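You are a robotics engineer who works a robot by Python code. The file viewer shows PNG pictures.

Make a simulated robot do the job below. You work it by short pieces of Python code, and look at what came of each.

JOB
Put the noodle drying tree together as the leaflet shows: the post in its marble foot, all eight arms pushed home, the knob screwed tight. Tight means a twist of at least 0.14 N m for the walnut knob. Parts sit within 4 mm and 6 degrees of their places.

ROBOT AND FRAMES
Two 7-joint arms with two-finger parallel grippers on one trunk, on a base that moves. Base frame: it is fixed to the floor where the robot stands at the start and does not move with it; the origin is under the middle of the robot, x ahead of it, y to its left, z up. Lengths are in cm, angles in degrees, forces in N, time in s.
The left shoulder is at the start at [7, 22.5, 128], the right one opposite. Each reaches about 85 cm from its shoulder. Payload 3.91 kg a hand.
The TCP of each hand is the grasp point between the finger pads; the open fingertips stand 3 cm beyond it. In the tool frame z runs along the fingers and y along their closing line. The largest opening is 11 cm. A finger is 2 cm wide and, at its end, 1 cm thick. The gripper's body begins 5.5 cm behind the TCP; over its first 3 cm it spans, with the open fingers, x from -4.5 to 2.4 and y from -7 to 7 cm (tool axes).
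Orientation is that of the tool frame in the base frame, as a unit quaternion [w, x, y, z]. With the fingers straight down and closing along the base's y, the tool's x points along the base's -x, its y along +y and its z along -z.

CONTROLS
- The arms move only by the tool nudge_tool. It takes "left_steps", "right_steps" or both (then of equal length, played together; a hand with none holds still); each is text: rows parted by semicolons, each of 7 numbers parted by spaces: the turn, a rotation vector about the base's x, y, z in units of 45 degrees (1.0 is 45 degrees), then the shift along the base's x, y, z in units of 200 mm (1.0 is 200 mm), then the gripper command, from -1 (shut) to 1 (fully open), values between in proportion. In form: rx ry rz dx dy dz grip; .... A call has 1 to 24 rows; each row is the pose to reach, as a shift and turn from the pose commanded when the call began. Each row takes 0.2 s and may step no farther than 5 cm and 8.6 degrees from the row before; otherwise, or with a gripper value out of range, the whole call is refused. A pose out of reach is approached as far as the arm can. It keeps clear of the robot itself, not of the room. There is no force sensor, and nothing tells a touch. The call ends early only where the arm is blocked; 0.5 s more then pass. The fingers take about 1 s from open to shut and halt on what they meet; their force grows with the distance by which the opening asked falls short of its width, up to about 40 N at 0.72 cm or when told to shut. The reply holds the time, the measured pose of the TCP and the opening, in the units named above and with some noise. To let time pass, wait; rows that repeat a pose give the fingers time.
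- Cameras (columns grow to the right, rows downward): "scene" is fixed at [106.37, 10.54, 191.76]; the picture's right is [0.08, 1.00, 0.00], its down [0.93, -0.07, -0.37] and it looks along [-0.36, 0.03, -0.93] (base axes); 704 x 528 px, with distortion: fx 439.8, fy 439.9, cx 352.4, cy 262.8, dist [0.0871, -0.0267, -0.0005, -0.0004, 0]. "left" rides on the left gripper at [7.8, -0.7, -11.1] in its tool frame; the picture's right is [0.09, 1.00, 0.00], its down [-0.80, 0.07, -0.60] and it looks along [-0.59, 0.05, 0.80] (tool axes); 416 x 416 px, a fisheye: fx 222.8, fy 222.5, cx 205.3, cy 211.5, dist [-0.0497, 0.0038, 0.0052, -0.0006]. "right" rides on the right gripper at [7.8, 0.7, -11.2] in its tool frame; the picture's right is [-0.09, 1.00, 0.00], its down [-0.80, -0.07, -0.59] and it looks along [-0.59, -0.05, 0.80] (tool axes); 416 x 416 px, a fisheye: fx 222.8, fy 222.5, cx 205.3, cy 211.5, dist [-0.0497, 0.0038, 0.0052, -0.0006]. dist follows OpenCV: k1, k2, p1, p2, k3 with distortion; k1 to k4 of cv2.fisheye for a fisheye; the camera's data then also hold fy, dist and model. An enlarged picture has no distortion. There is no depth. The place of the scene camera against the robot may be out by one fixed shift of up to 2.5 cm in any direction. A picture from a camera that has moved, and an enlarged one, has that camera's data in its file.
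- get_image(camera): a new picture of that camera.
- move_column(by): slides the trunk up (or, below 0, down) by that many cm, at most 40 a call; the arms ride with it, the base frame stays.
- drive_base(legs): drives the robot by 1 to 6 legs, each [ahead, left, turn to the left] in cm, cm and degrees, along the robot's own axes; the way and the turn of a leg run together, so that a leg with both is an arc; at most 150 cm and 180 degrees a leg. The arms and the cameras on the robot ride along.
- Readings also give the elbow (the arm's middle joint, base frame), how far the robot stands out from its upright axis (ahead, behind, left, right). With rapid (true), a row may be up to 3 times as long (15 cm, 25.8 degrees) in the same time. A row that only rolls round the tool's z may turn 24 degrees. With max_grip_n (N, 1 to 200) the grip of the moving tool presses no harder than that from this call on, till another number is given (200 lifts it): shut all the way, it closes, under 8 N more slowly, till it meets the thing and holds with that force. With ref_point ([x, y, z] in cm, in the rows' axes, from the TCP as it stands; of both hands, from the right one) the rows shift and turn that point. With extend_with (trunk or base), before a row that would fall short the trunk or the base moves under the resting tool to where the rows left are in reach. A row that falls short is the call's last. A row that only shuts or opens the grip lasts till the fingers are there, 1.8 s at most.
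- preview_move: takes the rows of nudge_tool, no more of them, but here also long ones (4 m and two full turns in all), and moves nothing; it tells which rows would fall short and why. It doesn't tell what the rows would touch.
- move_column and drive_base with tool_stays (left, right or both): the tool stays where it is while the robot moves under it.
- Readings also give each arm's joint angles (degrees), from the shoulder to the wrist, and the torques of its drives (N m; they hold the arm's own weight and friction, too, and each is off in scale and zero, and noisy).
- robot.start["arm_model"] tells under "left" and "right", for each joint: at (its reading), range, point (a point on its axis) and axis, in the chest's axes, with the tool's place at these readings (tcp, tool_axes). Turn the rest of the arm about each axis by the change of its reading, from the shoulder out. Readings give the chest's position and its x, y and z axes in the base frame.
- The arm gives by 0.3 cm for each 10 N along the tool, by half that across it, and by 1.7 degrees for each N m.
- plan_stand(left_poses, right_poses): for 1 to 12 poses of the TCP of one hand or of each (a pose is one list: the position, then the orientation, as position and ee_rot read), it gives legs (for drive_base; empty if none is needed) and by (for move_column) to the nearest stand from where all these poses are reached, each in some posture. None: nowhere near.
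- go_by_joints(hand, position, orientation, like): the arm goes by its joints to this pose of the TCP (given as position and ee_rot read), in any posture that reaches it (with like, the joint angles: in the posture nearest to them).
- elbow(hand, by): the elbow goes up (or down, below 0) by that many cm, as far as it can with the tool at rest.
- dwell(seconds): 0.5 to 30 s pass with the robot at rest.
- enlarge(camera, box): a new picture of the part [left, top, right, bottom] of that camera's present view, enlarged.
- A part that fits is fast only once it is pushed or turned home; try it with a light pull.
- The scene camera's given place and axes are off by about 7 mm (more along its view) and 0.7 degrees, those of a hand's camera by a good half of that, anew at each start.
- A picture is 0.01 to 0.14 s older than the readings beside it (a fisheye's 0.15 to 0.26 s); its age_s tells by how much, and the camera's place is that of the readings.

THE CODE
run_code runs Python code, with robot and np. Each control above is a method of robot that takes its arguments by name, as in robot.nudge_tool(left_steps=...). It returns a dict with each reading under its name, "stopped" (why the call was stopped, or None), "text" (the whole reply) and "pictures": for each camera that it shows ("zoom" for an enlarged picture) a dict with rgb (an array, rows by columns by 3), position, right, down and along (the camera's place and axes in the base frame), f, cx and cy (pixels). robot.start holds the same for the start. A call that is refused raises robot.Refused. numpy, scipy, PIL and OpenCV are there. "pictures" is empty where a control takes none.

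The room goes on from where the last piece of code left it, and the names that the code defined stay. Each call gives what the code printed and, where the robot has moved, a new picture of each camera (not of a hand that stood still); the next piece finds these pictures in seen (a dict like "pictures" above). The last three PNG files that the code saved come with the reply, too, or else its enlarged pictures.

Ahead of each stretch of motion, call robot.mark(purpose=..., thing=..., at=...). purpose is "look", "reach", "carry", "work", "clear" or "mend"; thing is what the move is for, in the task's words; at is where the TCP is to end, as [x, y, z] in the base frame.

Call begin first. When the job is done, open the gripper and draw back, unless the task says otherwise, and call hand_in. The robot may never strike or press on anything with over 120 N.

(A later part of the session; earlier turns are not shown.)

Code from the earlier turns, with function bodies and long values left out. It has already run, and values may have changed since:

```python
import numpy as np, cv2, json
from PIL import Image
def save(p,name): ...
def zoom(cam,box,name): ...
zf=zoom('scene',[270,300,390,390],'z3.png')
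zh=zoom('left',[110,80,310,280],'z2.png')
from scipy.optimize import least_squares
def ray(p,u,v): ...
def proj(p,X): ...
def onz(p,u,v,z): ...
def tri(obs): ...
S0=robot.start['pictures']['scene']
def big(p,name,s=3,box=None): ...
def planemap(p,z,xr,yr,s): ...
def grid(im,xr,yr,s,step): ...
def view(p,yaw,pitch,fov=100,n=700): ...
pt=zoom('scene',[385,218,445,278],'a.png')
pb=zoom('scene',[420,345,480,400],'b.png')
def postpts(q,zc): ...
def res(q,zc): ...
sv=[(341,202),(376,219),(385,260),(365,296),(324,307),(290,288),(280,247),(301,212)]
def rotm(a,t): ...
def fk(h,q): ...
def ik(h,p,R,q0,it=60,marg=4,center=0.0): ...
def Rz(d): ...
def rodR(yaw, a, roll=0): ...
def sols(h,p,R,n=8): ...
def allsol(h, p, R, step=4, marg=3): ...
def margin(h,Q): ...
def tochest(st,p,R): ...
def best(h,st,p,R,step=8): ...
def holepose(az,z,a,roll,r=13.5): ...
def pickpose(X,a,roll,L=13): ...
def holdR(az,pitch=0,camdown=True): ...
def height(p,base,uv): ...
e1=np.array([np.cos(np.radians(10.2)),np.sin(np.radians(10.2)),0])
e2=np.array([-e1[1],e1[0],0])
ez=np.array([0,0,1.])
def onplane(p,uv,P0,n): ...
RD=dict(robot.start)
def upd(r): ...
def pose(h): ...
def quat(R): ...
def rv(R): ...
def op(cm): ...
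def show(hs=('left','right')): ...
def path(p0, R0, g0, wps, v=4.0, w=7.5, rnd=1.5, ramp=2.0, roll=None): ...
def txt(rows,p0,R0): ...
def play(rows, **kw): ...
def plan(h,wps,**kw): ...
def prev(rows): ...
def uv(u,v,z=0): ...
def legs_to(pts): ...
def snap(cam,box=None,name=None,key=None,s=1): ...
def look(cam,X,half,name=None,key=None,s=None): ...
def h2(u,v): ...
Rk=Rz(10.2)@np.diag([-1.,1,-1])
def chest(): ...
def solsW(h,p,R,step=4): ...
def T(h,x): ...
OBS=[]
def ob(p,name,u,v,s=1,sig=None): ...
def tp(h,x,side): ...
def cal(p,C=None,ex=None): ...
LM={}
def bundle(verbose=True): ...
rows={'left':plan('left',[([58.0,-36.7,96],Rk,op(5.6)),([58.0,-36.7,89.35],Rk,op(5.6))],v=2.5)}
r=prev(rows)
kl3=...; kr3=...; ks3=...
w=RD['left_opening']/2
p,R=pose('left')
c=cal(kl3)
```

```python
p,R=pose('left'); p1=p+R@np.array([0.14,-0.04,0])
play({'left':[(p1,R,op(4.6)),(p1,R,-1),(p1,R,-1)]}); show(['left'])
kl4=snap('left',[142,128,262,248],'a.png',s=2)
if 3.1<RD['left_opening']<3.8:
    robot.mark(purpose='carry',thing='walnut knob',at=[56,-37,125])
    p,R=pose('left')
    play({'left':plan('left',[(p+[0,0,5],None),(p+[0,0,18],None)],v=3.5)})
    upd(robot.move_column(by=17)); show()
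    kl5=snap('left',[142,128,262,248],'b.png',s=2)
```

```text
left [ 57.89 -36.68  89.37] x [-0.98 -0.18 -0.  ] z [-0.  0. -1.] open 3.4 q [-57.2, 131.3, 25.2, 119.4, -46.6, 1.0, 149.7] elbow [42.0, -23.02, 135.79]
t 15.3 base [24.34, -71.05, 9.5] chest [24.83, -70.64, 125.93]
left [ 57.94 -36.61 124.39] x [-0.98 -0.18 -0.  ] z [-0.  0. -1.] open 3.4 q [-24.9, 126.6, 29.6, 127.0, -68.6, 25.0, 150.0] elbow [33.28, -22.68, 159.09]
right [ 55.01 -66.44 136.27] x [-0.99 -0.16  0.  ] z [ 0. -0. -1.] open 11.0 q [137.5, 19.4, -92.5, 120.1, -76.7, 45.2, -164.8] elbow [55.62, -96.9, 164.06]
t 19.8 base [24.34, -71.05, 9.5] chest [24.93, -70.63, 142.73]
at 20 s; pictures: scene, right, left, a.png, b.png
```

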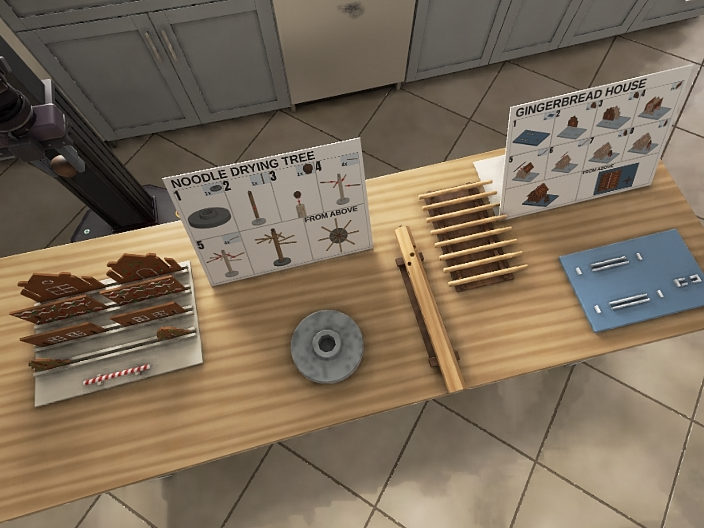

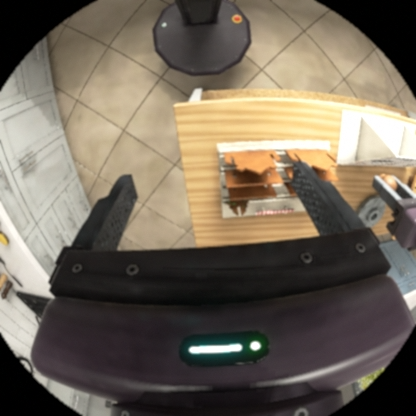

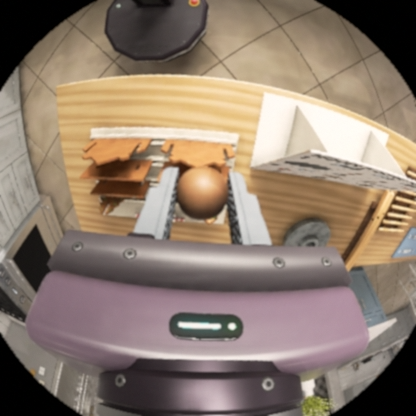

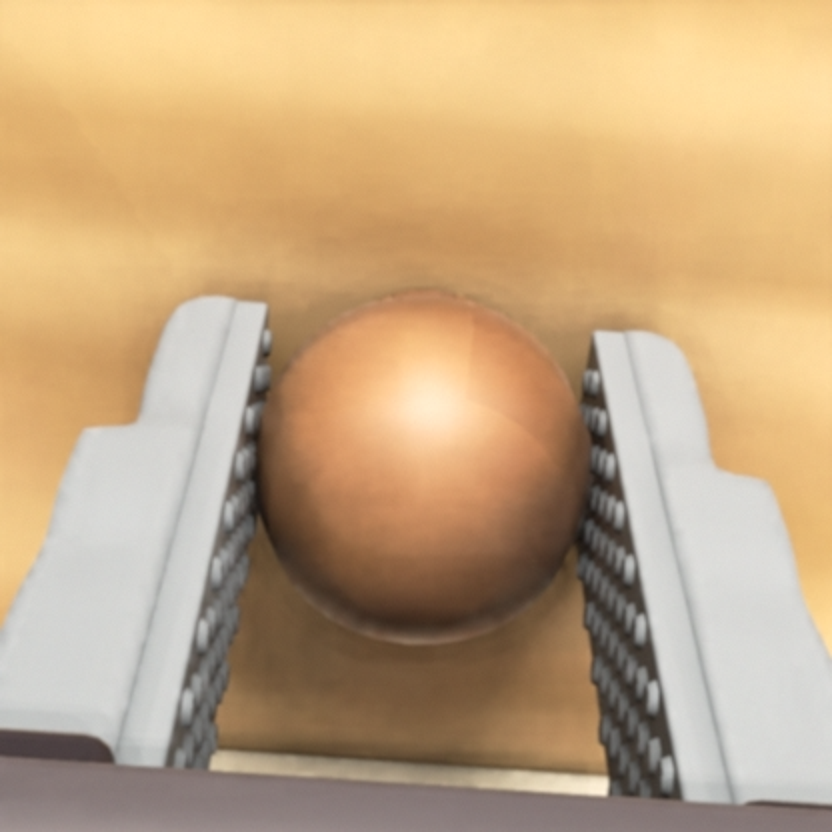

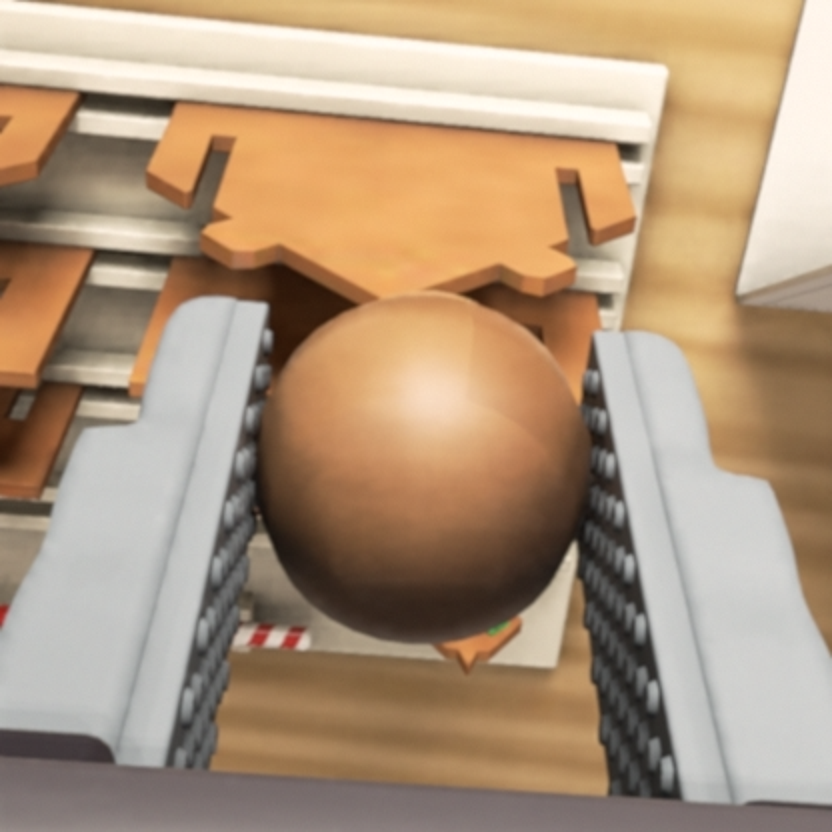

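```python
F0=np.array([onz(cal(zf),u,v,89.6) for u,v in sv]).mean(0); print('foot',F0,F0@e1,F0@e2)
E=[onz(cal(S0),u/2,v/2,85.8) for u,v in((0,1043),(1408,658))]; print('edge',[x@e1 for x in E],np.degrees(np.arctan2(*(E[1]-E[0])[1::-1])))
def loc(P): d=np.array(P)-F0; return np.array([-d@e1,-d@e2,P[2]])
for n in('butt0','tip0','butt7','tip7','stud','hole1'): print(n,loc(LM[n]))
def pickpose(X,a,roll,L=12.5):
    R=rodR(-90,a,roll); return np.array([X,-52.8+L,88.25])-2.1*R[:,2],R
def holepose(az,z,a,roll,r=13.5):
    R=rodR(az+180,a,roll); return np.array([r*np.cos(np.radians(az)),r*np.sin(np.radians(az)),z])-2.1*R[:,2],R
out=[]
for bh in (10,20,30,40):
  for by in (-35,-25,-15,-5):
    for cz in (128,136,143):
        st=(-47.5,by,bh,cz)
        pk=[int(best('right',st,*pickpose(X,20,r))[0]) for X,r in((7,10),(20,10),(28.5,12),(32,15))]
        ins=[max(min(int(best('right',st,*holepose(az,z,20,roll))[0]) for z in (108,122)) for roll in (-20,0,20)) for az in (180,225,270,315)]
        hd=[az for az in range(60,240,15) if best('left',st,[0,0,101],holdR(az,10))[0]>15]
        print(st,pk,ins,hd[0],hd[-1])
```

```text
foot [86.88  6.23 89.6 ] 86.60620183784675 -9.254669518769742
edge [np.float64(103.13136497282972), np.float64(104.59392695150609)] 99.66917403804223
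butt0 [ 31.96 -32.94  88.16]
tip0 [ 31.41 -53.37  88.14]
butt7 [  6.66 -32.41  88.4 ]
tip7 [  6.29 -52.89  88.33]
stud [ 24.65 -25.34  89.66]
hole1 [ 15.53 -25.44  91.27]
(-47.5, -35, 10, 128) [12, 24, -1, -1] [-1, 27, 25, 12] 90 225
(-47.5, -35, 10, 136) [17, 20, -1, -1] [-1, 27, 24, 14] 90 225
(-47.5, -35, 10, 143) [31, -1, -1, -1] [-1, 26, 26, 12] 105 225
(-47.5, -25, 10, 128) [11, 23, 5, -1] [12, 29, 30, 26] 75 210
(-47.5, -25, 10, 136) [20, 34, -1, -1] [14, 29, 31, 26] 75 210
(-47.5, -25, 10, 143) [34, 20, -1, -1] [12, 30, 32, 22] 90 210
(-47.5, -15, 10, 128) [12, 26, 27, -1] [19, 17, 26, 21] 60 195
(-47.5, -15, 10, 136) [25, 39, -1, -1] [21, 16, 26, 18] 60 210
(-47.5, -15, 10, 143) [39, 31, -1, -1] [19, 16, 27, 18] 75 210
(-47.5, -5, 10, 128) [18, 30, 24, -1] [12, 8, 17, 11] 60 195
(-47.5, -5, 10, 136) [32, 43, -1, -1] [15, 10, 17, 13] 60 195
(-47.5, -5, 10, 143) [45, 29, -1, -1] [13, 8, 22, 10] 75 195
(-47.5, -35, 20, 128) [11, 17, 26, -1] [6, 33, 29, 29] 90 225
(-47.5, -35, 20, 136) [15, 34, -1, -1] [6, 35, 31, 27] 105 225
(-47.5, -35, 20, 143) [30, 28, -1, -1] [6, 37, 31, 26] 120 225
(-47.5, -25, 20, 128) [13, 16, 34, 27] [20, 21, 22, 25] 75 210
(-47.5, -25, 20, 136) [19, 33, 21, -1] [17, 24, 25, 26] 90 210
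(-47.5, -25, 20, 143) [33, 41, -1, -1] [19, 23, 28, 23] 90 225
(-47.5, -15, 20, 128) [12, 19, 37, 34] [12, 9, 17, 18] 75 195
(-47.5, -15, 20, 136) [24, 35, 30, -1] [14, 9, 23, 18] 75 210
(-47.5, -15, 20, 143) [39, 46, -1, -1] [13, 9, 20, 18] 90 210
(-47.5, -5, 20, 128) [18, 27, 39, 30] [7, -1, 18, 14] 60 195
(-47.5, -5, 20, 136) [32, 41, 24, -1] [7, -1, 18, 15] 75 195
(-47.5, -5, 20, 143) [45, 46, -1, -1] [10, -1, 19, 10] 90 195
(-47.5, -35, 30, 128) [6, 12, 30, 33] [15, 25, 27, 26] 105 225
(-47.5, -35, 30, 136) [15, 27, 31, -1] [15, 29, 29, 27] 105 225
(-47.5, -35, 30, 143) [27, 40, -1, -1] [15, 28, 30, 29] 120 225
(-47.5, -25, 30, 128) [7, 14, 28, 37] [20, 14, 21, 24] 90 210
(-47.5, -25, 30, 136) [19, 29, 39, 29] [20, 17, 23, 22] 90 225
(-47.5, -25, 30, 143) [32, 43, 15, -1] [24, 16, 26, 21] 105 225
(-47.5, -15, 30, 128) [16, 19, 32, 40] [8, -1, 15, 19] 75 210
(-47.5, -15, 30, 136) [26, 34, 42, 33] [17, -1, 19, 18] 90 210
(-47.5, -15, 30, 143) [39, 45, 22, -1] [17, -1, 22, 14] 105 195
(-47.5, -5, 30, 128) [34, 29, 37, 42] [4, -1, 12, 18] 75 180
(-47.5, -5, 30, 136) [34, 39, 41, 24] [4, -1, 23, 18] 90 180
(-47.5, -5, 30, 143) [45, 51, -1, -1] [12, -1, 26, 18] 105 180
(-47.5, -35, 40, 128) [8, 12, 23, 32] [19, 21, 20, 17] 105 225
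(-47.5, -35, 40, 136) [15, 24, 38, 36] [22, 20, 23, 24] 120 225
(-47.5, -35, 40, 143) [27, 38, 26, -1] [18, 24, 25, 26] 135 225
(-47.5, -25, 40, 128) [15, 19, 27, 33] [17, 5, 18, 20] 90 225
(-47.5, -25, 40, 136) [21, 27, 39, 42] [17, 13, 22, 22] 105 210
(-47.5, -25, 40, 143) [34, 41, 38, 20] [18, 11, 23, 20] 120 210
(-47.5, -15, 40, 128) [28, 28, 30, 36] [4, -1, 20, 24] 90 195
(-47.5, -15, 40, 136) [28, 33, 43, 45] [13, -1, 24, 26] 105 195
(-47.5, -15, 40, 143) [39, 46, 38, 20] [12, -1, 23, 24] 120 195
(-47.5, -5, 40, 128) [34, 35, 36, 43] [-1, -1, 12, 15] 105 180
(-47.5, -5, 40, 136) [44, 40, 46, 36] [5, -1, 16, 18] 105 180
(-47.5, -5, 40, 143) [38, 52, 27, -1] [5, -1, 23, 18] 120 180
at 20 s; pictures: none, as the robot has not moved
```

```python
st=(-47.5,-27,28,144.4)
Rv=np.diag([-1.,1,-1])
for z in (129,131,134):
    A=np.vstack([allsol('left',*tochest(st,[0,0,z],Rz(y)@Rv)) for y in (0,90)]); print(z,len(A)); 
    if len(A): print(np.round(A[np.argsort(-np.minimum(margin('left',np.c_[A[:,:6],0*A[:,0]]),99))[:3]]))
print('post pick',best('right',st,[3,-25.4,91],Rv))
for az in (180,225,270): print(az,[best('right',st,[0,0,z],holdR(az))for z in(107,115)])
def simlegs(L):
    x,y,h=RD['robot x, y, heading'];out=[]
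    for a,b,t in L:
        for i in range(50):
            d=Rz(h+t/100)@np.array([a,b,0])/50;x+=d[0];y+=d[1];h+=t/50;out.append((np.array([x,y,0])@e1,np.array([x,y,0])@e2,h))
    return np.array(out)
pts=[(*uv(40,-126)[:2],85),(*uv(106,-126)[:2],115),(*uv(144,-78)[:2],190),(*uv(134.3,17.7)[:2],218.2)]
L=legs_to(pts);P=simlegs(L);print(np.round(L,1))
d=np.hypot(np.maximum(np.maximum(44-P[:,0],P[:,0]-103.7),0),np.maximum(-84.5-P[:,1],0))
print(np.c_[P,d][::10],P[-1])
```

```text
129 24
[[ 125.    0. -128.   73.  -65.   44.  133.   32.   21.   16.]
 [ 125.    0. -128.   73.  -65.   44. -137.   32.   21.   16.]
 [ 125.    0. -128.   73.  -64.   44. -137.   32.   21.   16.]]
131 24
[[ 128.   -1. -130.   73.  -64.   48. -137.   31.   20.   18.]
 [ 128.   -1. -130.   73.  -63.   48.  133.   31.   20.   18.]
 [ 128.   -1. -130.   73.  -63.   48. -137.   31.   20.   18.]]
134 21
[[ 131.   -2. -130.   70.  -66.   52.  131.   30.   20.   19.]
 [ 131.   -2. -130.   70.  -66.   52. -139.   30.   20.   19.]
 [ 131.   -2. -130.   71.  -65.   52.  131.   30.   20.   19.]]
post pick (np.float64(29.201406698677676), array([  7.37,   6.2 ,   2.37,  77.98, -53.38, -82.72,  78.  ,  12.36, -26.01, -29.31]))
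180 [(np.float64(9.260500239302914), array([  62.31,   -7.91, -123.84,   60.92,   -4.64, -105.74,  134.  ,   32.13,  -16.92,  -14.67])), (np.float64(3.2624512077268264), array([  71.06,   -1.54, -118.18,   77.03,   -3.15, -111.74,  126.  ,   34.56,  -20.12,  -10.6 ]))]
225 [(np.float64(37.54885761135981), array([ 12.33,  14.55, -61.66,  81.78,  41.58,  -1.  ,  23.12,  13.77, -28.52, -28.6 ])), (np.float64(39.25961438942332), array([  9.9 ,  16.26, -55.44,  97.45,  36.89, -10.34,  14.  ,  12.7 , -29.51, -28.63]))]
270 [(np.float64(55.95384897780294), array([ 40.64,  32.95, -85.22,  74.99,  18.32,  27.26,  54.  ,  23.78, -37.34, -19.81])), (np.float64(53.861690206503084), array([ 25.87,  34.03, -51.38,  90.14, -12.09,  18.79,  38.  ,  18.9 , -38.18, -22.61]))]
[[ -9.  -63.   75.5]
 [  0.2 -66.8  30. ]
 [ -0.8 -65.8  75. ]
 [-13.7 -96.2  28.2]]
[[  11.2   -75.5    11.01   32.8 ]
 [  11.25  -88.19   26.11   32.96]
 [  14.61 -100.43   41.21   33.43]
 [  21.05 -111.38   56.31   35.35]
 [  30.11 -120.27   71.41   38.37]
 [  41.29 -126.34   85.6    41.93]
 [  54.37 -128.98   91.6    44.48]
 [  67.66 -130.23   97.6    45.73]
 [  81.01 -130.09  103.6    45.59]
 [  94.26 -128.56  109.6    44.06]
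 [ 107.27 -125.66  116.5    41.32]
 [ 119.34 -120.51  131.5    39.26]
 [ 129.67 -112.4   146.5    38.12]
 [ 137.55 -101.9   161.5    38.06]
 [ 142.44  -89.72  176.5    39.08]
 [ 144.27  -76.08  190.56   40.57]
 [ 145.94  -56.72  196.2    42.24]
 [ 145.7   -37.3   201.84   42.  ]
 [ 143.55  -17.99  207.48   39.85]
 [ 139.52    1.01  213.12   35.82]] [134.3  17.7 218.2]
at 20 s; pictures: none, as the robot has not moved
```

```python
robot.mark(purpose='carry',thing='walnut knob',at=[112,-5,124.4])
r=upd(robot.drive_base(legs=L[:2])); show()
b=np.r_[RD['robot x, y, heading'][:2],0];print(b@e1,b@e2)
L3=snap('left');R3=snap('right')
xr=(0,350);yr=(-250,250)
Image.fromarray(grid(planemap(R3,0,xr,yr,1.8),xr,yr,1.8,50)).save('a.png')
```

```text
left [ 83.   -81.32 124.54] x [ 0.44 -0.9   0.  ] z [-0. -0. -1.] open 3.4 q [-24.9, 126.5, 29.6, 126.9, -68.6, 25.2, 149.9] elbow [75.91, -109.09, 158.62]
right [112.54 -76.13 136.42] x [ 0.43 -0.9   0.  ] z [-0. -0. -1.] open 11.0 q [137.6, 19.3, -92.5, 120.0, -76.7, 45.2, -164.8] elbow [141.04, -67.28, 164.07]
t 26.7 base [124.85, -104.43, 115.4] chest [124.62, -104.0, 142.75]
104.38386222338576 -124.88857716912791
at 27 s; pictures: scene, right, left, a.png
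```

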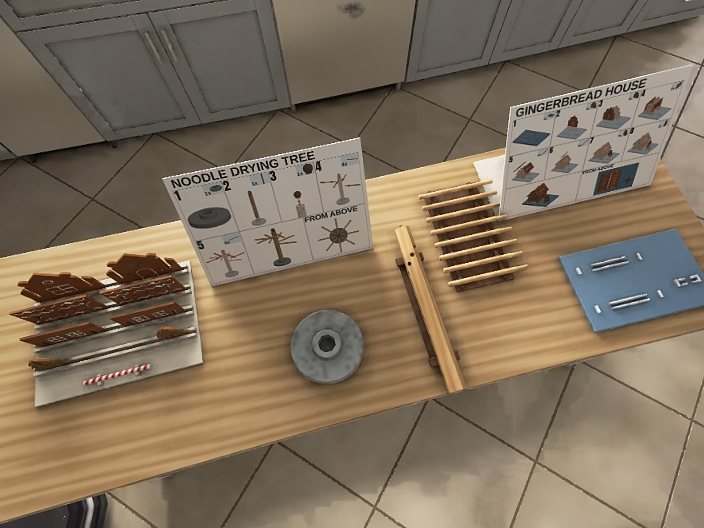

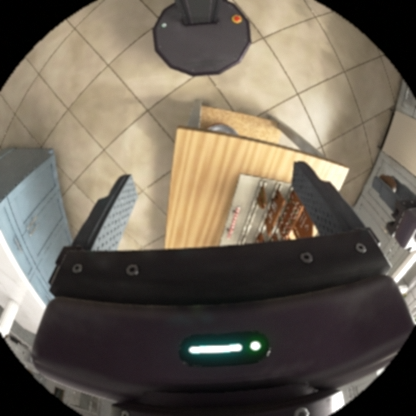

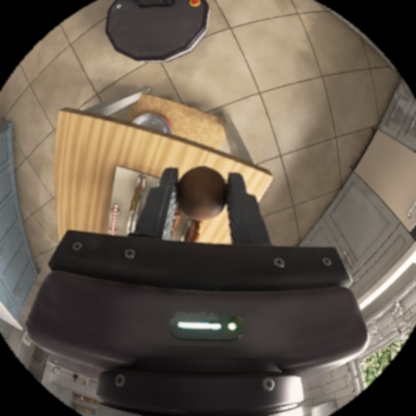

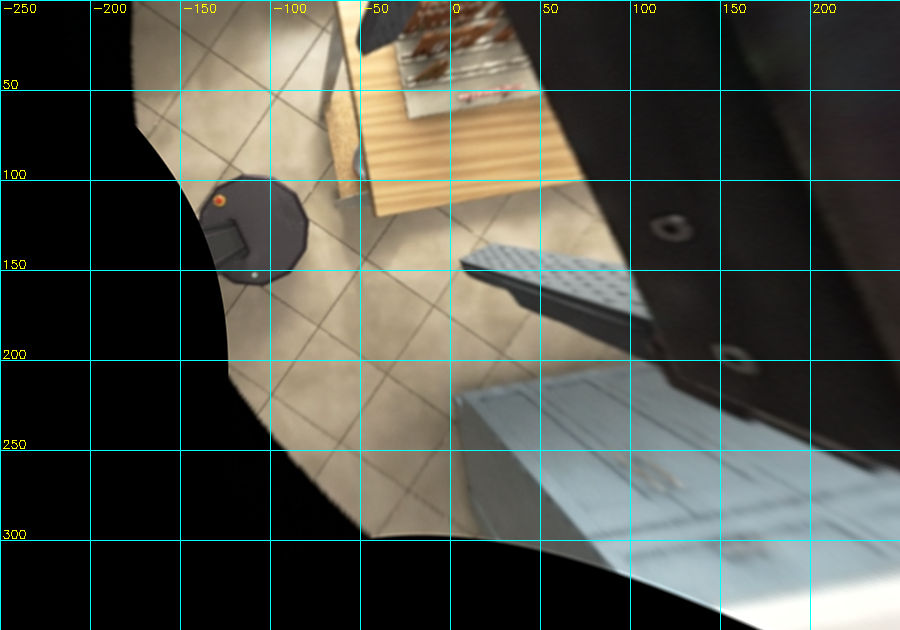

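```python
pts=[(*uv(144,-76)[:2],190),(*uv(134.8,17.7)[:2],218.2)]
L=legs_to(pts);print(L)
r=upd(robot.drive_base(legs=L)); show()
b=np.r_[RD['robot x, y, heading'][:2],0];print(b@e1,b@e2,loc(b))
L4=snap('left',None,'a.png',s=2);R4=snap('right',None,'b.png',s=2)
```

```text
[[-1.7920408739464104, -67.57578895203, 74.6], [-13.716807894261525, -94.1132923641806, 28.19999999999999]]
left [117.17  -2.4  124.57] x [0.8 0.6 0. ] z [ 0.  0. -1.] open 3.4 q [-24.9, 126.6, 29.7, 126.9, -68.6, 25.2, 149.9] elbow [145.43, -3.54, 159.0]
right [106.39  25.53 136.53] x [0.8  0.59 0.  ] z [ 0.  0. -1.] open 11.0 q [137.6, 19.4, -92.5, 120.1, -76.7, 45.2, -164.8] elbow [91.94, 52.36, 163.92]
t 36.0 base [131.53, 43.29, -143.9] chest [131.29, 42.88, 142.8]
137.11724672462915 19.313871974753688 [-50.51 -28.57   0.  ]
at 36 s; pictures: scene, right, left, a.png, b.png
```

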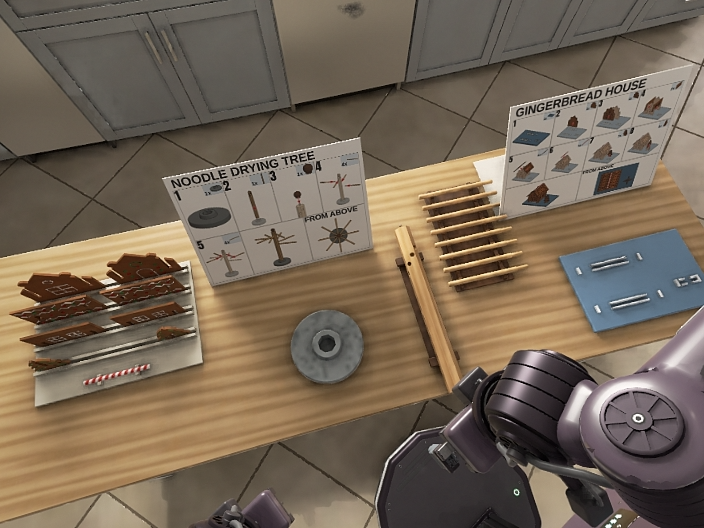

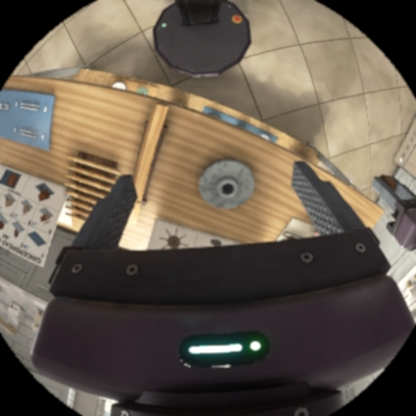

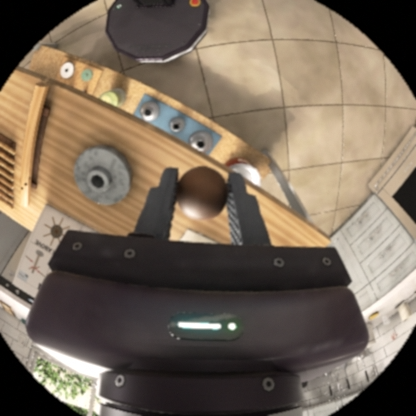

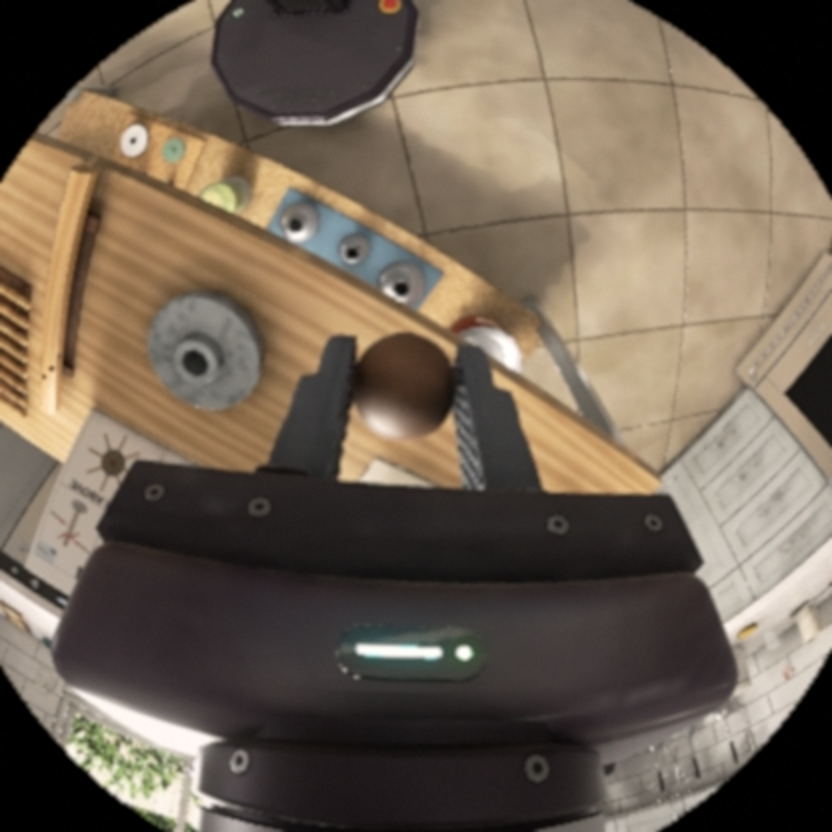

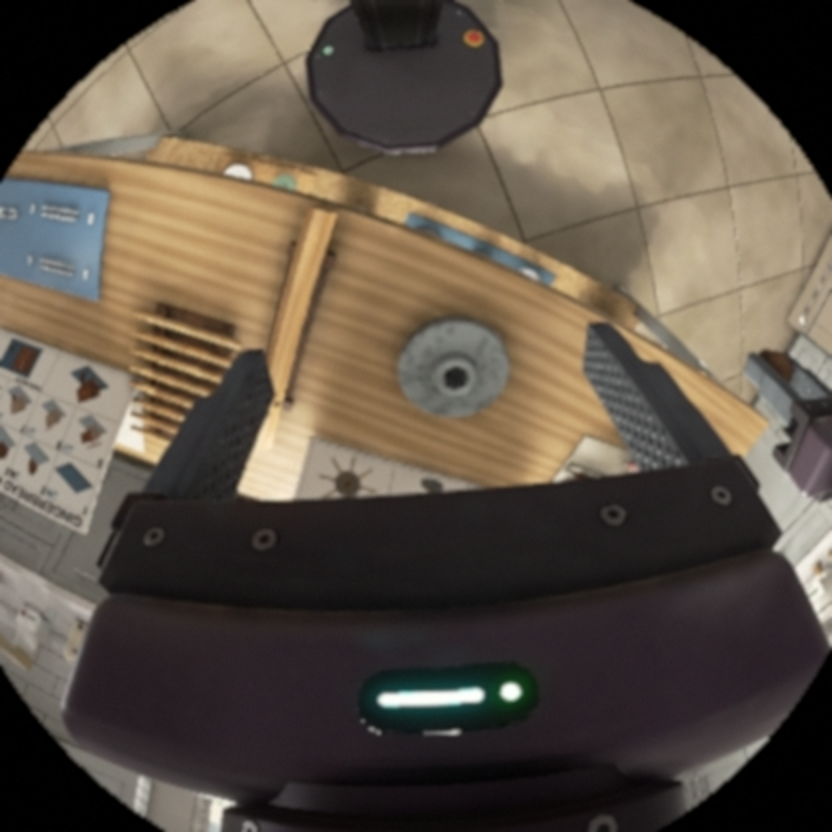

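```python
sr4=look('right',F0,20,'a.png')
sl4=look('left',F0,22,'b.png')
pr4=look('right',[98,34.5,90],20,'c.png')
for p in (sr4,sl4):
    print([np.round(proj(cal(p),onz(cal(zf),u,v,89.6))*2+.5).tolist() for u,v in sv])
V,H,Tt,dd=postpts([58.3,26.9,0.1866,41.4,1.9,0,6,2],89.4)
print([np.round(proj(cal(pr4),V(k,41.4))*2+.5).tolist() for k in range(-2,4)])
```

```text
[[384.0, 454.0], [353.0, 399.0], [387.0, 336.0], [457.0, 307.0], [529.0, 332.0], [555.0, 389.0], [522.0, 452.0], [452.0, 478.0]]
[[367.0, 488.0], [312.0, 411.0], [339.0, 337.0], [424.0, 315.0], [523.0, 363.0], [571.0, 442.0], [543.0, 515.0], [461.0, 533.0]]
[[619.0, 375.0], [606.0, 392.0], [529.0, 378.0], [433.0, 340.0], [379.0, 301.0], [398.0, 286.0]]
at 36 s; pictures: a.png, b.png, c.png
```

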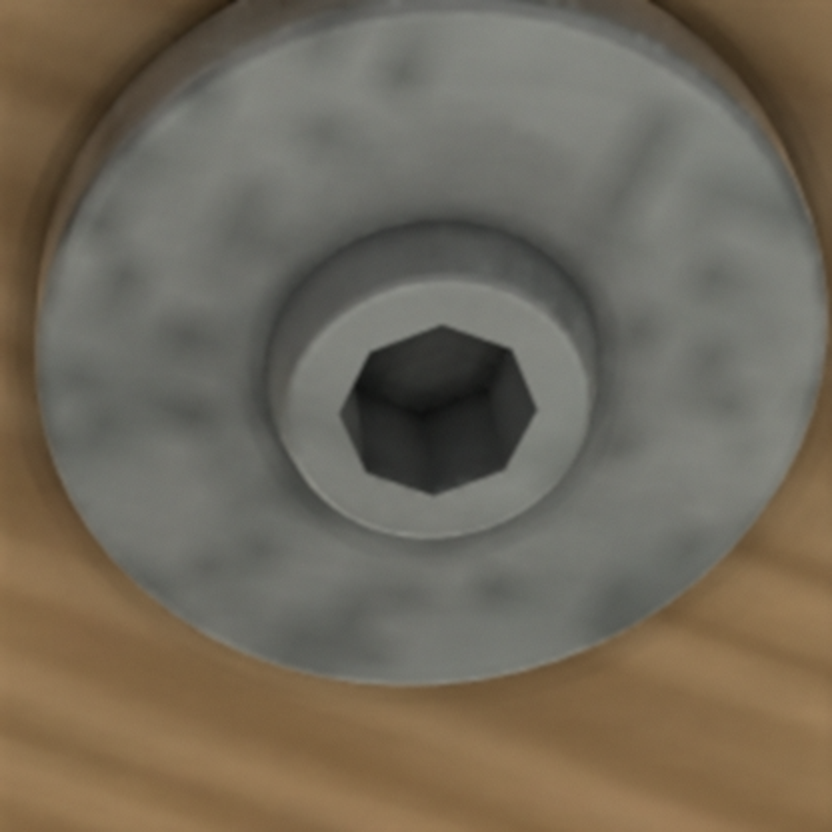

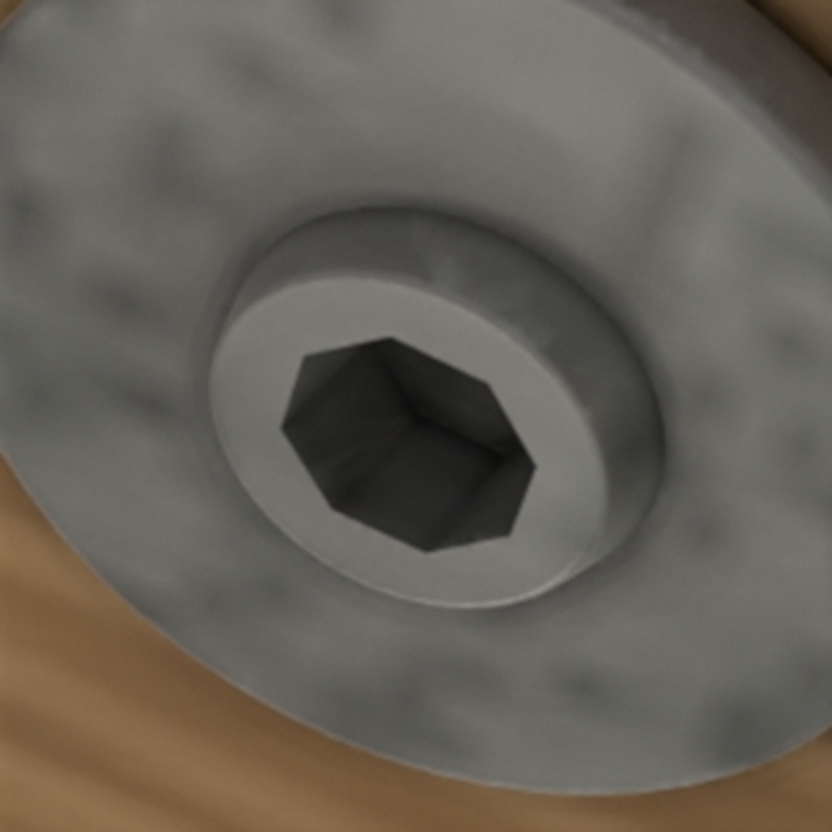

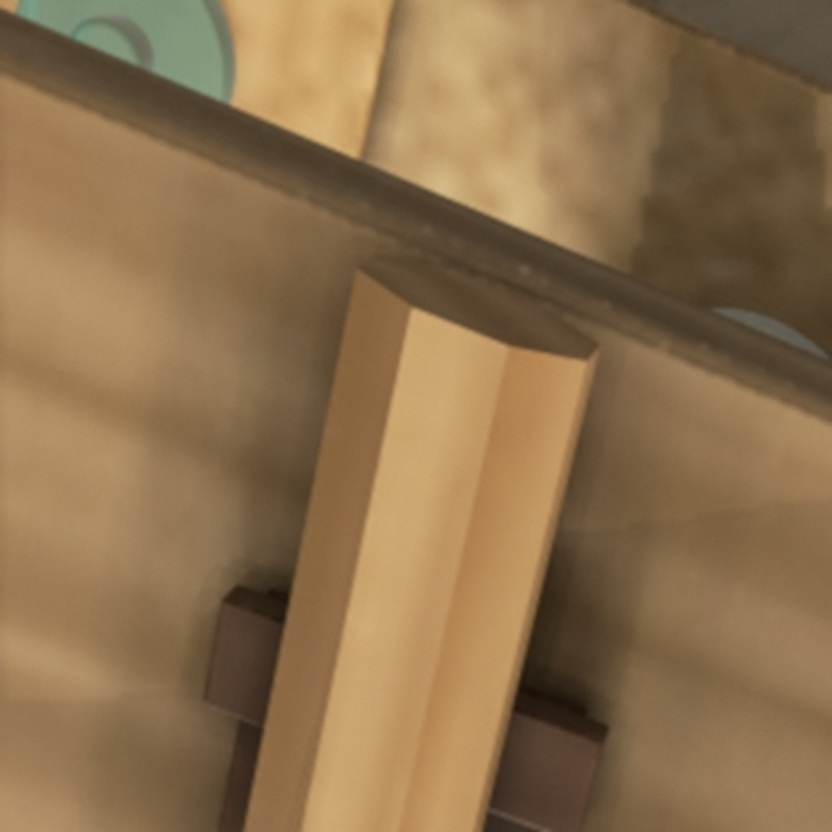

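```python
for i,(a,b,c) in enumerate(zip(sv,[(366,471),(340,413),(369,353),(442,324),(513,349),(538,409),(506,469),(434,495)],[(332,508),(281,428),(304,355),(390,337),(488,382),(537,467),(511,536),(427,553)])):
    ob(zf,'sock%d'%i,*a,1,1);ob(sr4,'sock%d'%i,*b,2,1);ob(sl4,'sock%d'%i,*c,2,1)
for k,a,b in zip((-1,0,1,2),[(352,454),(409,434),(473,417),(509,408)],[(587,359),(509,346),(412,307),(359,267)]):
    ob(pb,'pb%d'%k,*a,1,1.2);ob(pr4,'pb%d'%k,*b,2,1)
fr1=snap('right',[95,160,165,230],'a.png',s=2)
fr2=snap('right',[265,145,335,215],'b.png',s=2)
rr4=snap('right',[55,135,155,235],'c.png',s=2)
for f,sg in((fr1,-1),(fr2,1)):
    print([np.round(proj(f,T('right',[x,sg*5.57,3]))*2+0.5) for x in (1,-1)])
for n in ('tip7','tip6','tip1','tip0','butt7','hole0','hole1','hole2','stud'): print(n,np.round(proj(cal(rr4),LM[n])*2+.5))
```

```text
[array([449., 252.]), array([528., 485.])]
[array([168., 324.]), array([138., 546.])]
tip7 [170. 224.]
tip6 [173. 294.]
tip1 [185. 581.]
tip0 [188. 623.]
butt7 [618. 377.]
hole0 [684. 601.]
hole1 [711. 587.]
hole2 [745. 560.]
stud [693. 692.]
at 36 s; pictures: a.png, b.png, c.png
```

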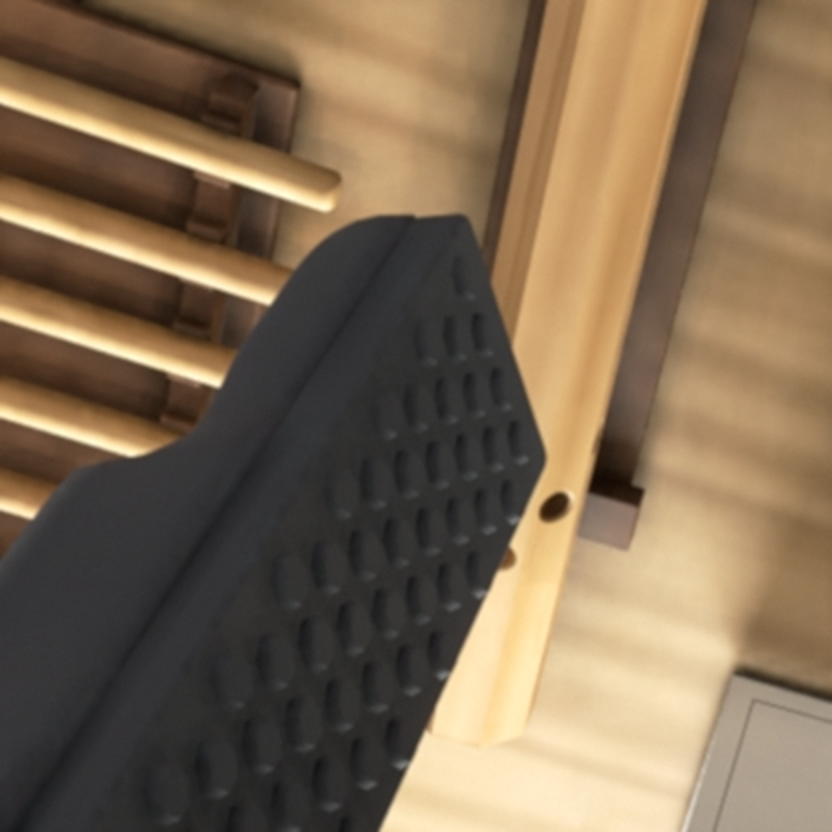

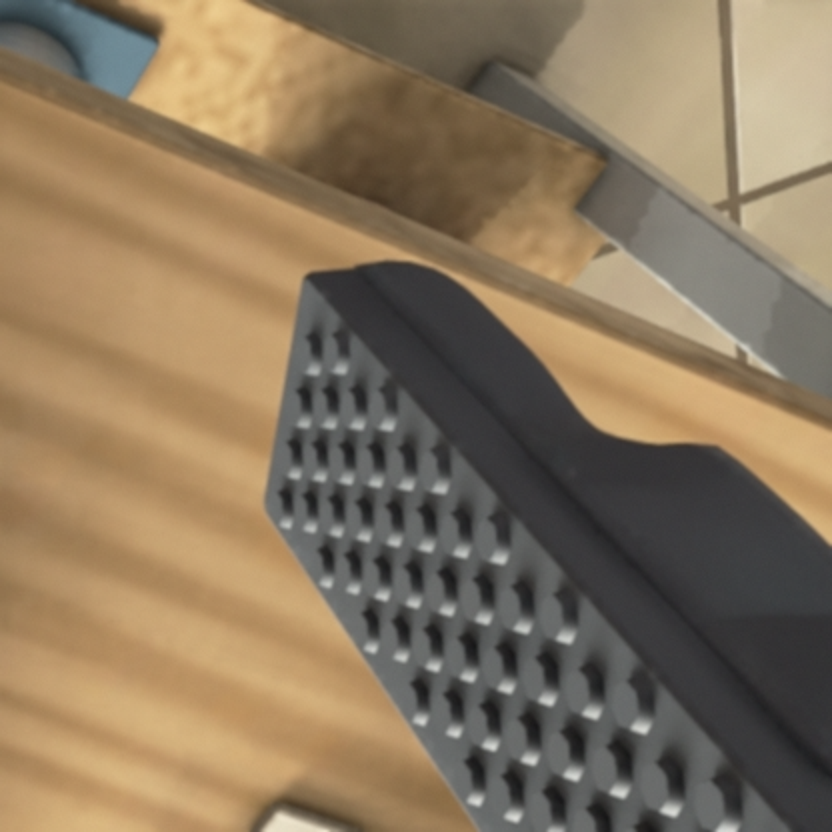

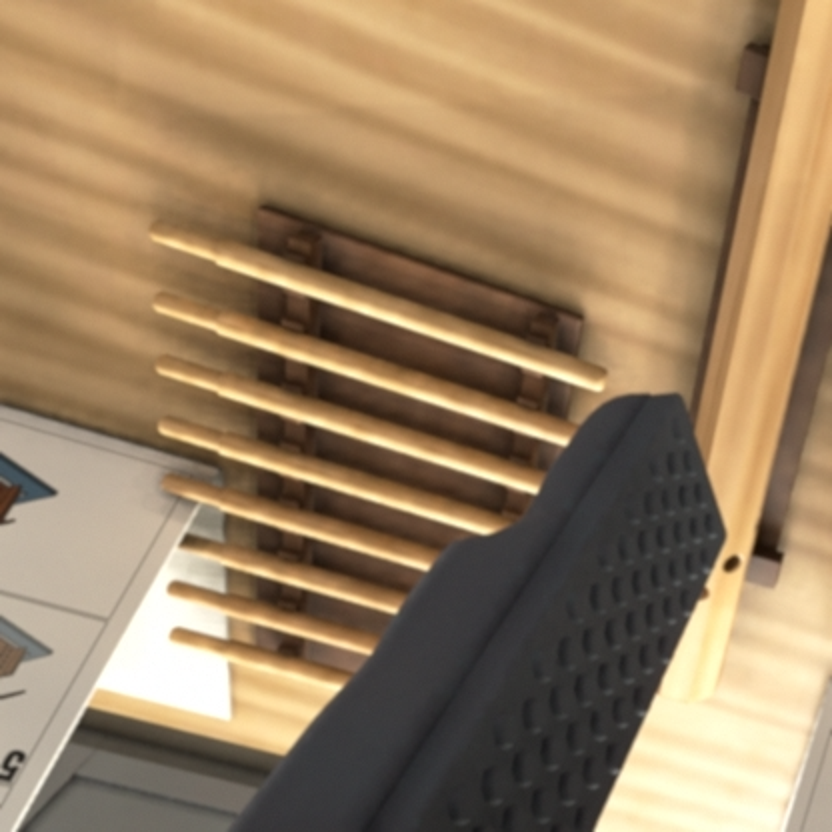

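```python
w=5.5
ob(fr1,tp('right',[1,-w,3],-1),466,214,2,2);ob(fr1,tp('right',[-1,-w,3],-1),546,456,2,2)
ob(fr2,tp('right',[1,w,3],1),305,275,2,2);ob(fr2,tp('right',[-1,w,3],1),265,505,2,2)
for n,u,v in(('tip7',152,231),('tip6',156,301),('tip1',168,590),('tip0',171,635),('butt7',603,379),('hole2',732,564)): ob(rr4,n,u,v,2,1.3)
ob(fr1,'lfoot',735,675,2,3)
s=bundle()
for n in LM: print(n,LM[n])
```

```text
scene [ 0.23  0.95 -0.05  0.02  0.05  0.12] sd [0.3  0.55 0.16 0.28 0.15 0.08]
left [ 0.2   0.29  0.09  0.27  0.09 -0.13] sd [0.04 0.05 0.14 0.13 0.09 0.1 ]
right [-0.54  0.09  1.21 -0.11 -0.02  0.1 ] sd [0.02 0.05 0.1  0.1  0.06 0.07]
pad [ 0.08 -0.05 -0.01]
rms 0.5868972720974734
  out left [ 1.  -2.8  3. ] [-3.68 -0.73]
  out left [1.  2.8 3. ] [-3.17 -0.22]
  out right [1.  2.8 3. ] [-2.76 -0.41]
blue1 [87.94 69.49 86.83]
blue2 [68.65 65.98 86.68]
butt0 [49.47 33.04 88.32]
butt1 [53.   33.58 88.46]
butt2 [56.5  34.12 88.38]
butt3 [60.2  34.74 88.51]
butt4 [63.71 35.33 88.34]
butt5 [67.28 35.9  88.46]
butt6 [70.7  36.47 88.36]
butt7 [74.43 37.12 88.4 ]
gbase [38.4  49.87 86.21]
gtray [ 62.26 -27.16  86.31]
hole1 [66.94 28.61 91.32]
hole2 [69.15 27.74 90.81]
hole3 [71.21 27.49 89.54]
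knob [ 57.94 -36.71  87.68]
lbase [ 50.73 -24.82  85.78]
lbaseR [43.43 16.37 86.38]
lfoot [62.32 19.55 86.17]
stud [57.99 26.88 89.75]
tip0 [46.39 53.14 88.51]
tip1 [49.78 53.65 88.7 ]
tip6 [67.5  56.6  88.49]
tip7 [71.12 57.2  88.51]
hole0 [64.78 29.54 90.72]
pb-1 [99.77 32.87 89.99]
pb0 [99.54 33.96 91.19]
pb1 [99.27 35.49 91.21]
pb2 [99.07 36.6  90.12]
sock0 [84.92  6.85 90.33]
sock1 [85.75  8.15 90.27]
sock2 [87.36  8.43 90.33]
sock3 [88.71  7.53 90.4 ]
sock4 [89.01  5.95 90.4 ]
sock5 [88.14  4.64 90.44]
sock6 [86.52  4.34 90.37]
sock7 [85.19  5.25 90.33]
at 36 s; pictures: none, as the robot has not moved
```

```python
SK=np.array([LM['sock%d'%i] for i in range(8)]); F0=SK.mean(0); d=SK-F0
skaz=(np.degrees(np.arctan2(d[:,1],d[:,0]))%45).mean()-22.5; print(F0,np.linalg.norm(d,axis=1).mean(),skaz)
def res2(q):
    V,H,T_,d=postpts(q[:8],q[8]); r=[]
    for k,u in zip((-1,0,1,2),[(178,106),(218,79),(270,67),(301,74)]): r+=list(proj(cal(pt),V(k,0))-u)
    for k,u in zip((-1,0,1,2),[(352,454),(409,434),(473,417),(509,408)]): r+=list(proj(cal(pb),V(k,q[3]))-u)
    for k,u in zip((-1,0,1,2),[(587,359),(509,346),(412,307),(359,267)]): r+=list(proj(cal(pr4),V(k,q[3]))-h2(*u))
    for i,u in enumerate([(347,255),(327,319),(304,401),(299,486)]): r+=list(proj(cal(pt),H(1-i,q[6]+i*q[7]))-u)
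    r+=list(proj(cal(rr4),H(-1,q[6]+2*q[7]))-h2(732,564))
    return r
s=least_squares(res2,[58,27,0.18,41,1.9,0,6,2,89.4]);PQ=s.x;print(np.round(PQ,3).tolist(),np.degrees(PQ[[2,5]]),np.abs(s.fun).max())
V,H,PT,PD=postpts(PQ[:8],PQ[8])
PG=PT+PD*21.0; Rg=np.stack([PD,np.cross(-ez,PD),-ez],1)
print('depth',height(cal(sr4),LM['sock7'],h2(425,412)))
def W(l): return F0*[1,1,0]-l[0]*e1-l[1]*e2+l[2]*ez
RW=Rz(190.2)
for p,R in((PG+[0,0,13],Rg),(PG+[0,0,1],Rg),(W([0,0,112]),RW@holdR(225))):
    A=solsW('right',p,R);A=A[np.argsort(A[:,6])];print(np.round(A[::max(1,len(A)//9)]))
```

```text
[86.95  6.39 90.36] 2.0996737299174457 10.811117894295784
[58.952, 27.245, 0.185, 41.124, 1.896, -0.003, 6.017, 1.976, 89.076] [10.61 -0.15] 2.7674710870383024
depth [85.15  5.29 86.8 ]
[[  18.   13.  -26.   89.   63. -112.  -13.   17.  -29.  -27.]
 [  14.    9.  -18.   93.   44. -108.   -1.   15.  -27.  -28.]
 [  12.    6.  -13.   94.   32. -107.    7.   15.  -26.  -29.]
 [  10.    2.   -7.   96.   14. -106.   19.   14.  -24.  -29.]
 [   9.   -1.   -0.   96.   -5. -105.   31.   13.  -22.  -29.]
 [  10.   -5.    6.   95.  -23. -106.   43.   14.  -20.  -29.]
 [  13.   -9.   13.   93.  -42. -108.   55.   15.  -18.  -29.]
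 [  15.  -12.   18.   91.  -54. -110.   63.   16.  -17.  -28.]
 [  72.   41.  -90.   86.  -77.  -13.  159.   29.  -41.   -7.]
 [  81.   40. -104.   88.  -70.   -6.  163.   30.  -41.   -4.]
 [  90.   38. -117.   89.  -62.    0.  167.   31.  -40.   -1.]]
[[  22.  -19.   14.   64.   74.  -66.  -53.   19.  -13.  -26.]
 [  16.   -9.   -1.   69.   60.  -80.  -30.   16.  -18.  -28.]
 [  10.   -3.   -5.   76.   32.  -85.   -1.   14.  -21.  -29.]
 [   9.    0.   -1.   78.   -8.  -86.   35.   13.  -23.  -29.]
 [  12.    4.    1.   73.  -44.  -84.   68.   15.  -25.  -29.]
 [  19.   11.   -7.   67.  -67.  -76.   95.   18.  -28.  -27.]
 [  27.   21.  -26.   64.  -75.  -60.  115.   21.  -33.  -24.]
 [  40.   30.  -56.   65.  -72.  -38.  131.   25.  -36.  -20.]
 [  59.   34.  -92.   68.  -63.  -16.  147.   29.  -38.  -13.]
 [  77.   29. -124.   72.  -48.    0.  163.   33.  -36.   -7.]]
[[  -8.  -20.  -13.   91.   -7.   -1.  -21.    5.  -12.  -28.]
 [  -2.   -4.  -29.   91.   10.   -1.   -5.    7.  -19.  -30.]
 [   6.    6.  -43.   91.   23.   -4.    8.   11.  -25.  -30.]
 [  15.   14.  -57.   89.   35.   -9.   19.   15.  -28.  -28.]
 [  28.   20.  -74.   88.   45.  -16.   31.   20.  -31.  -25.]
 [  38.   22.  -88.   87.   52.  -23.   39.   24.  -32.  -23.]
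 [  48.   22. -102.   85.   58.  -30.   47.   28.  -32.  -19.]
 [  58.   19. -115.   84.   63.  -38.   55.   30.  -31.  -16.]
 [  66.   16. -128.   83.   66.  -46.   63.   33.  -29.  -13.]
 [  73.   11. -138.   83.   68.  -54.   71.   35.  -27.  -10.]]
at 36 s; pictures: none, as the robot has not moved
```

```python
robot.mark(purpose='reach',thing='post',at=(PG+[0,0,1.1]).tolist())
try:
    r=upd(robot.go_by_joints(hand='right',position=(PG+[0,0,12.5]).tolist(),orientation=quat(Rg),like=[9,-1,0,94,-5,-104,31])); print(r['text'])
    show(); R5=snap('right',None,'a.png',s=2)
except robot.Refused as e: print('refused',e)
```

```text
t: 43.6
left_position: [117.25, -2.49, 124.46]
left_ee_rot: [0.0, 0.948, 0.319, 0.0]
left_opening: 3.4
left_joint angles: [-24.9, 126.5, 29.5, 127.0, -68.5, 25.1, 149.9]
left_joint torques: [9.96, 6.8, 6.61, -3.15, -0.04, 0.0, -0.01]
left_elbow: [145.85, -3.56, 158.92]
right_position: [79.48, 31.08, 101.6]
right_ee_rot: [-0.002, 0.995, 0.095, 0.002]
right_opening: 11.0
right_joint angles: [8.5, -1.1, -0.4, 96.4, -3.9, -105.0, 29.8]
right_joint torques: [12.38, 1.61, -1.28, 8.51, -0.05, -0.12, 0.12]
right_elbow: [107.77, 53.12, 113.42]
trunk travel left (down, up): [-92.2, 1.8]
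robot x, y, heading: [131.52, 43.29, -143.9]
stands out: [53.8, 26.5, 54.2, 28.0]
chest position: [131.28, 42.84, 142.85]
chest axes: [[-0.8044, -0.5941, -0.0032], [0.5941, -0.8044, -0.0009], [-0.0021, -0.0026, 1.0]]
left [117.25  -2.49 124.46] x [0.8 0.6 0. ] z [ 0.  0. -1.] open 3.4 q [-24.9, 126.5, 29.5, 127.0, -68.5, 25.1, 149.9] elbow [145.85, -3.56, 158.92]
right [ 79.48  31.08 101.6 ] x [0.98 0.19 0.  ] z [ 0.  0. -1.] open 11.0 q [8.5, -1.1, -0.4, 96.4, -3.9, -105.0, 29.8] elbow [107.77, 53.12, 113.42]
t 43.6 base [131.52, 43.29, -143.9] chest [131.28, 42.84, 142.85]
at 44 s; pictures: scene, right, a.png
```

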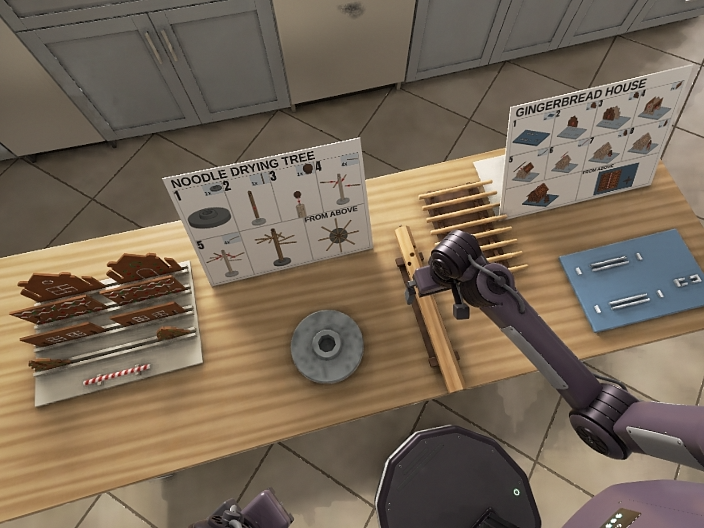

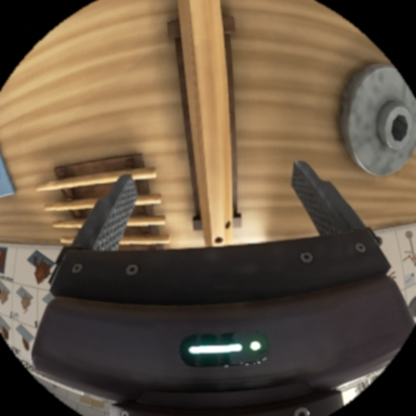

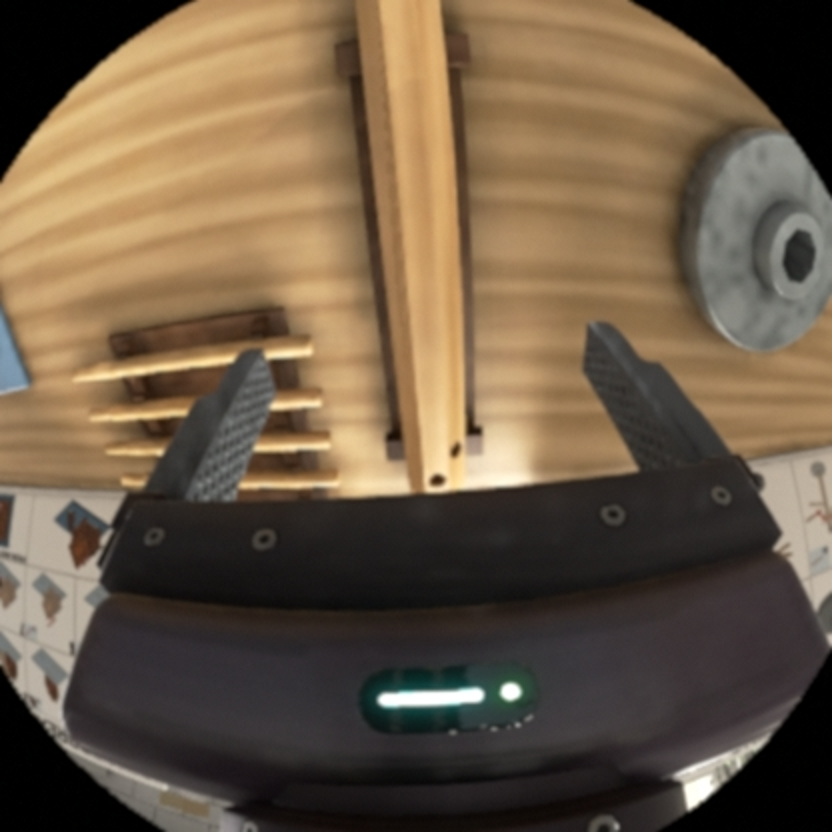

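```python
def draw(p,name,pts=(),lines=(),s=2,col=(255,0,0)):
    im=Image.fromarray(np.asarray(p['rgb']).astype(np.uint8)); im=np.array(im.resize((im.width*s,im.height*s),Image.BICUBIC)); c=cal(p)
    f=lambda X:tuple(np.round(((proj(c,X)+.5)*s-.5)*16).astype(int).tolist())
    for a,b in lines:
        q=[f(np.array(a)+(np.array(b)-a)*t) for t in np.linspace(0,1,12)]
        for u,v in zip(q[:-1],q[1:]): cv2.line(im,u,v,(0,255,0),1,cv2.LINE_AA,4)
    for X in pts: cv2.circle(im,f(X),40,col,-1,cv2.LINE_AA,4)
    Image.fromarray(im).save(name)
sr5=look('right',F0,22); draw(sr5,'a.png',SK)
print([np.round(proj(cal(sr5),x)*2+.5).tolist() for x in SK])
br5=snap('right',[135,155,245,265]); draw(br5,'b.png',[LM['butt%d'%i] for i in range(4,8)]+[H(0,8),H(-1,10)],[(V(k,8),V(k,30)) for k in (-1,2)])
print([np.round(proj(cal(br5),x)*2+.5).tolist() for x in [LM['butt%d'%i] for i in range(4,8)]+[LM['hole1'],LM['hole2']]])
tr5=snap('right',[25,165,105,245]); draw(tr5,'c.png',[LM['tip7'],LM['tip6']])
print([np.round(proj(cal(tr5),x)*2+.5).tolist() for x in [LM['tip7'],LM['tip6']]])
```

```text
[[318.0, 547.0], [285.0, 487.0], [356.0, 377.0], [487.0, 284.0], [597.0, 273.0], [620.0, 349.0], [535.0, 463.0], [413.0, 541.0]]
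[[280.0, 627.0], [250.0, 494.0], [218.0, 339.0], [174.0, 147.0], [633.0, 640.0], [699.0, 533.0]]
[[188.0, 297.0], [295.0, 442.0]]
at 44 s; pictures: a.png, b.png, c.png
```

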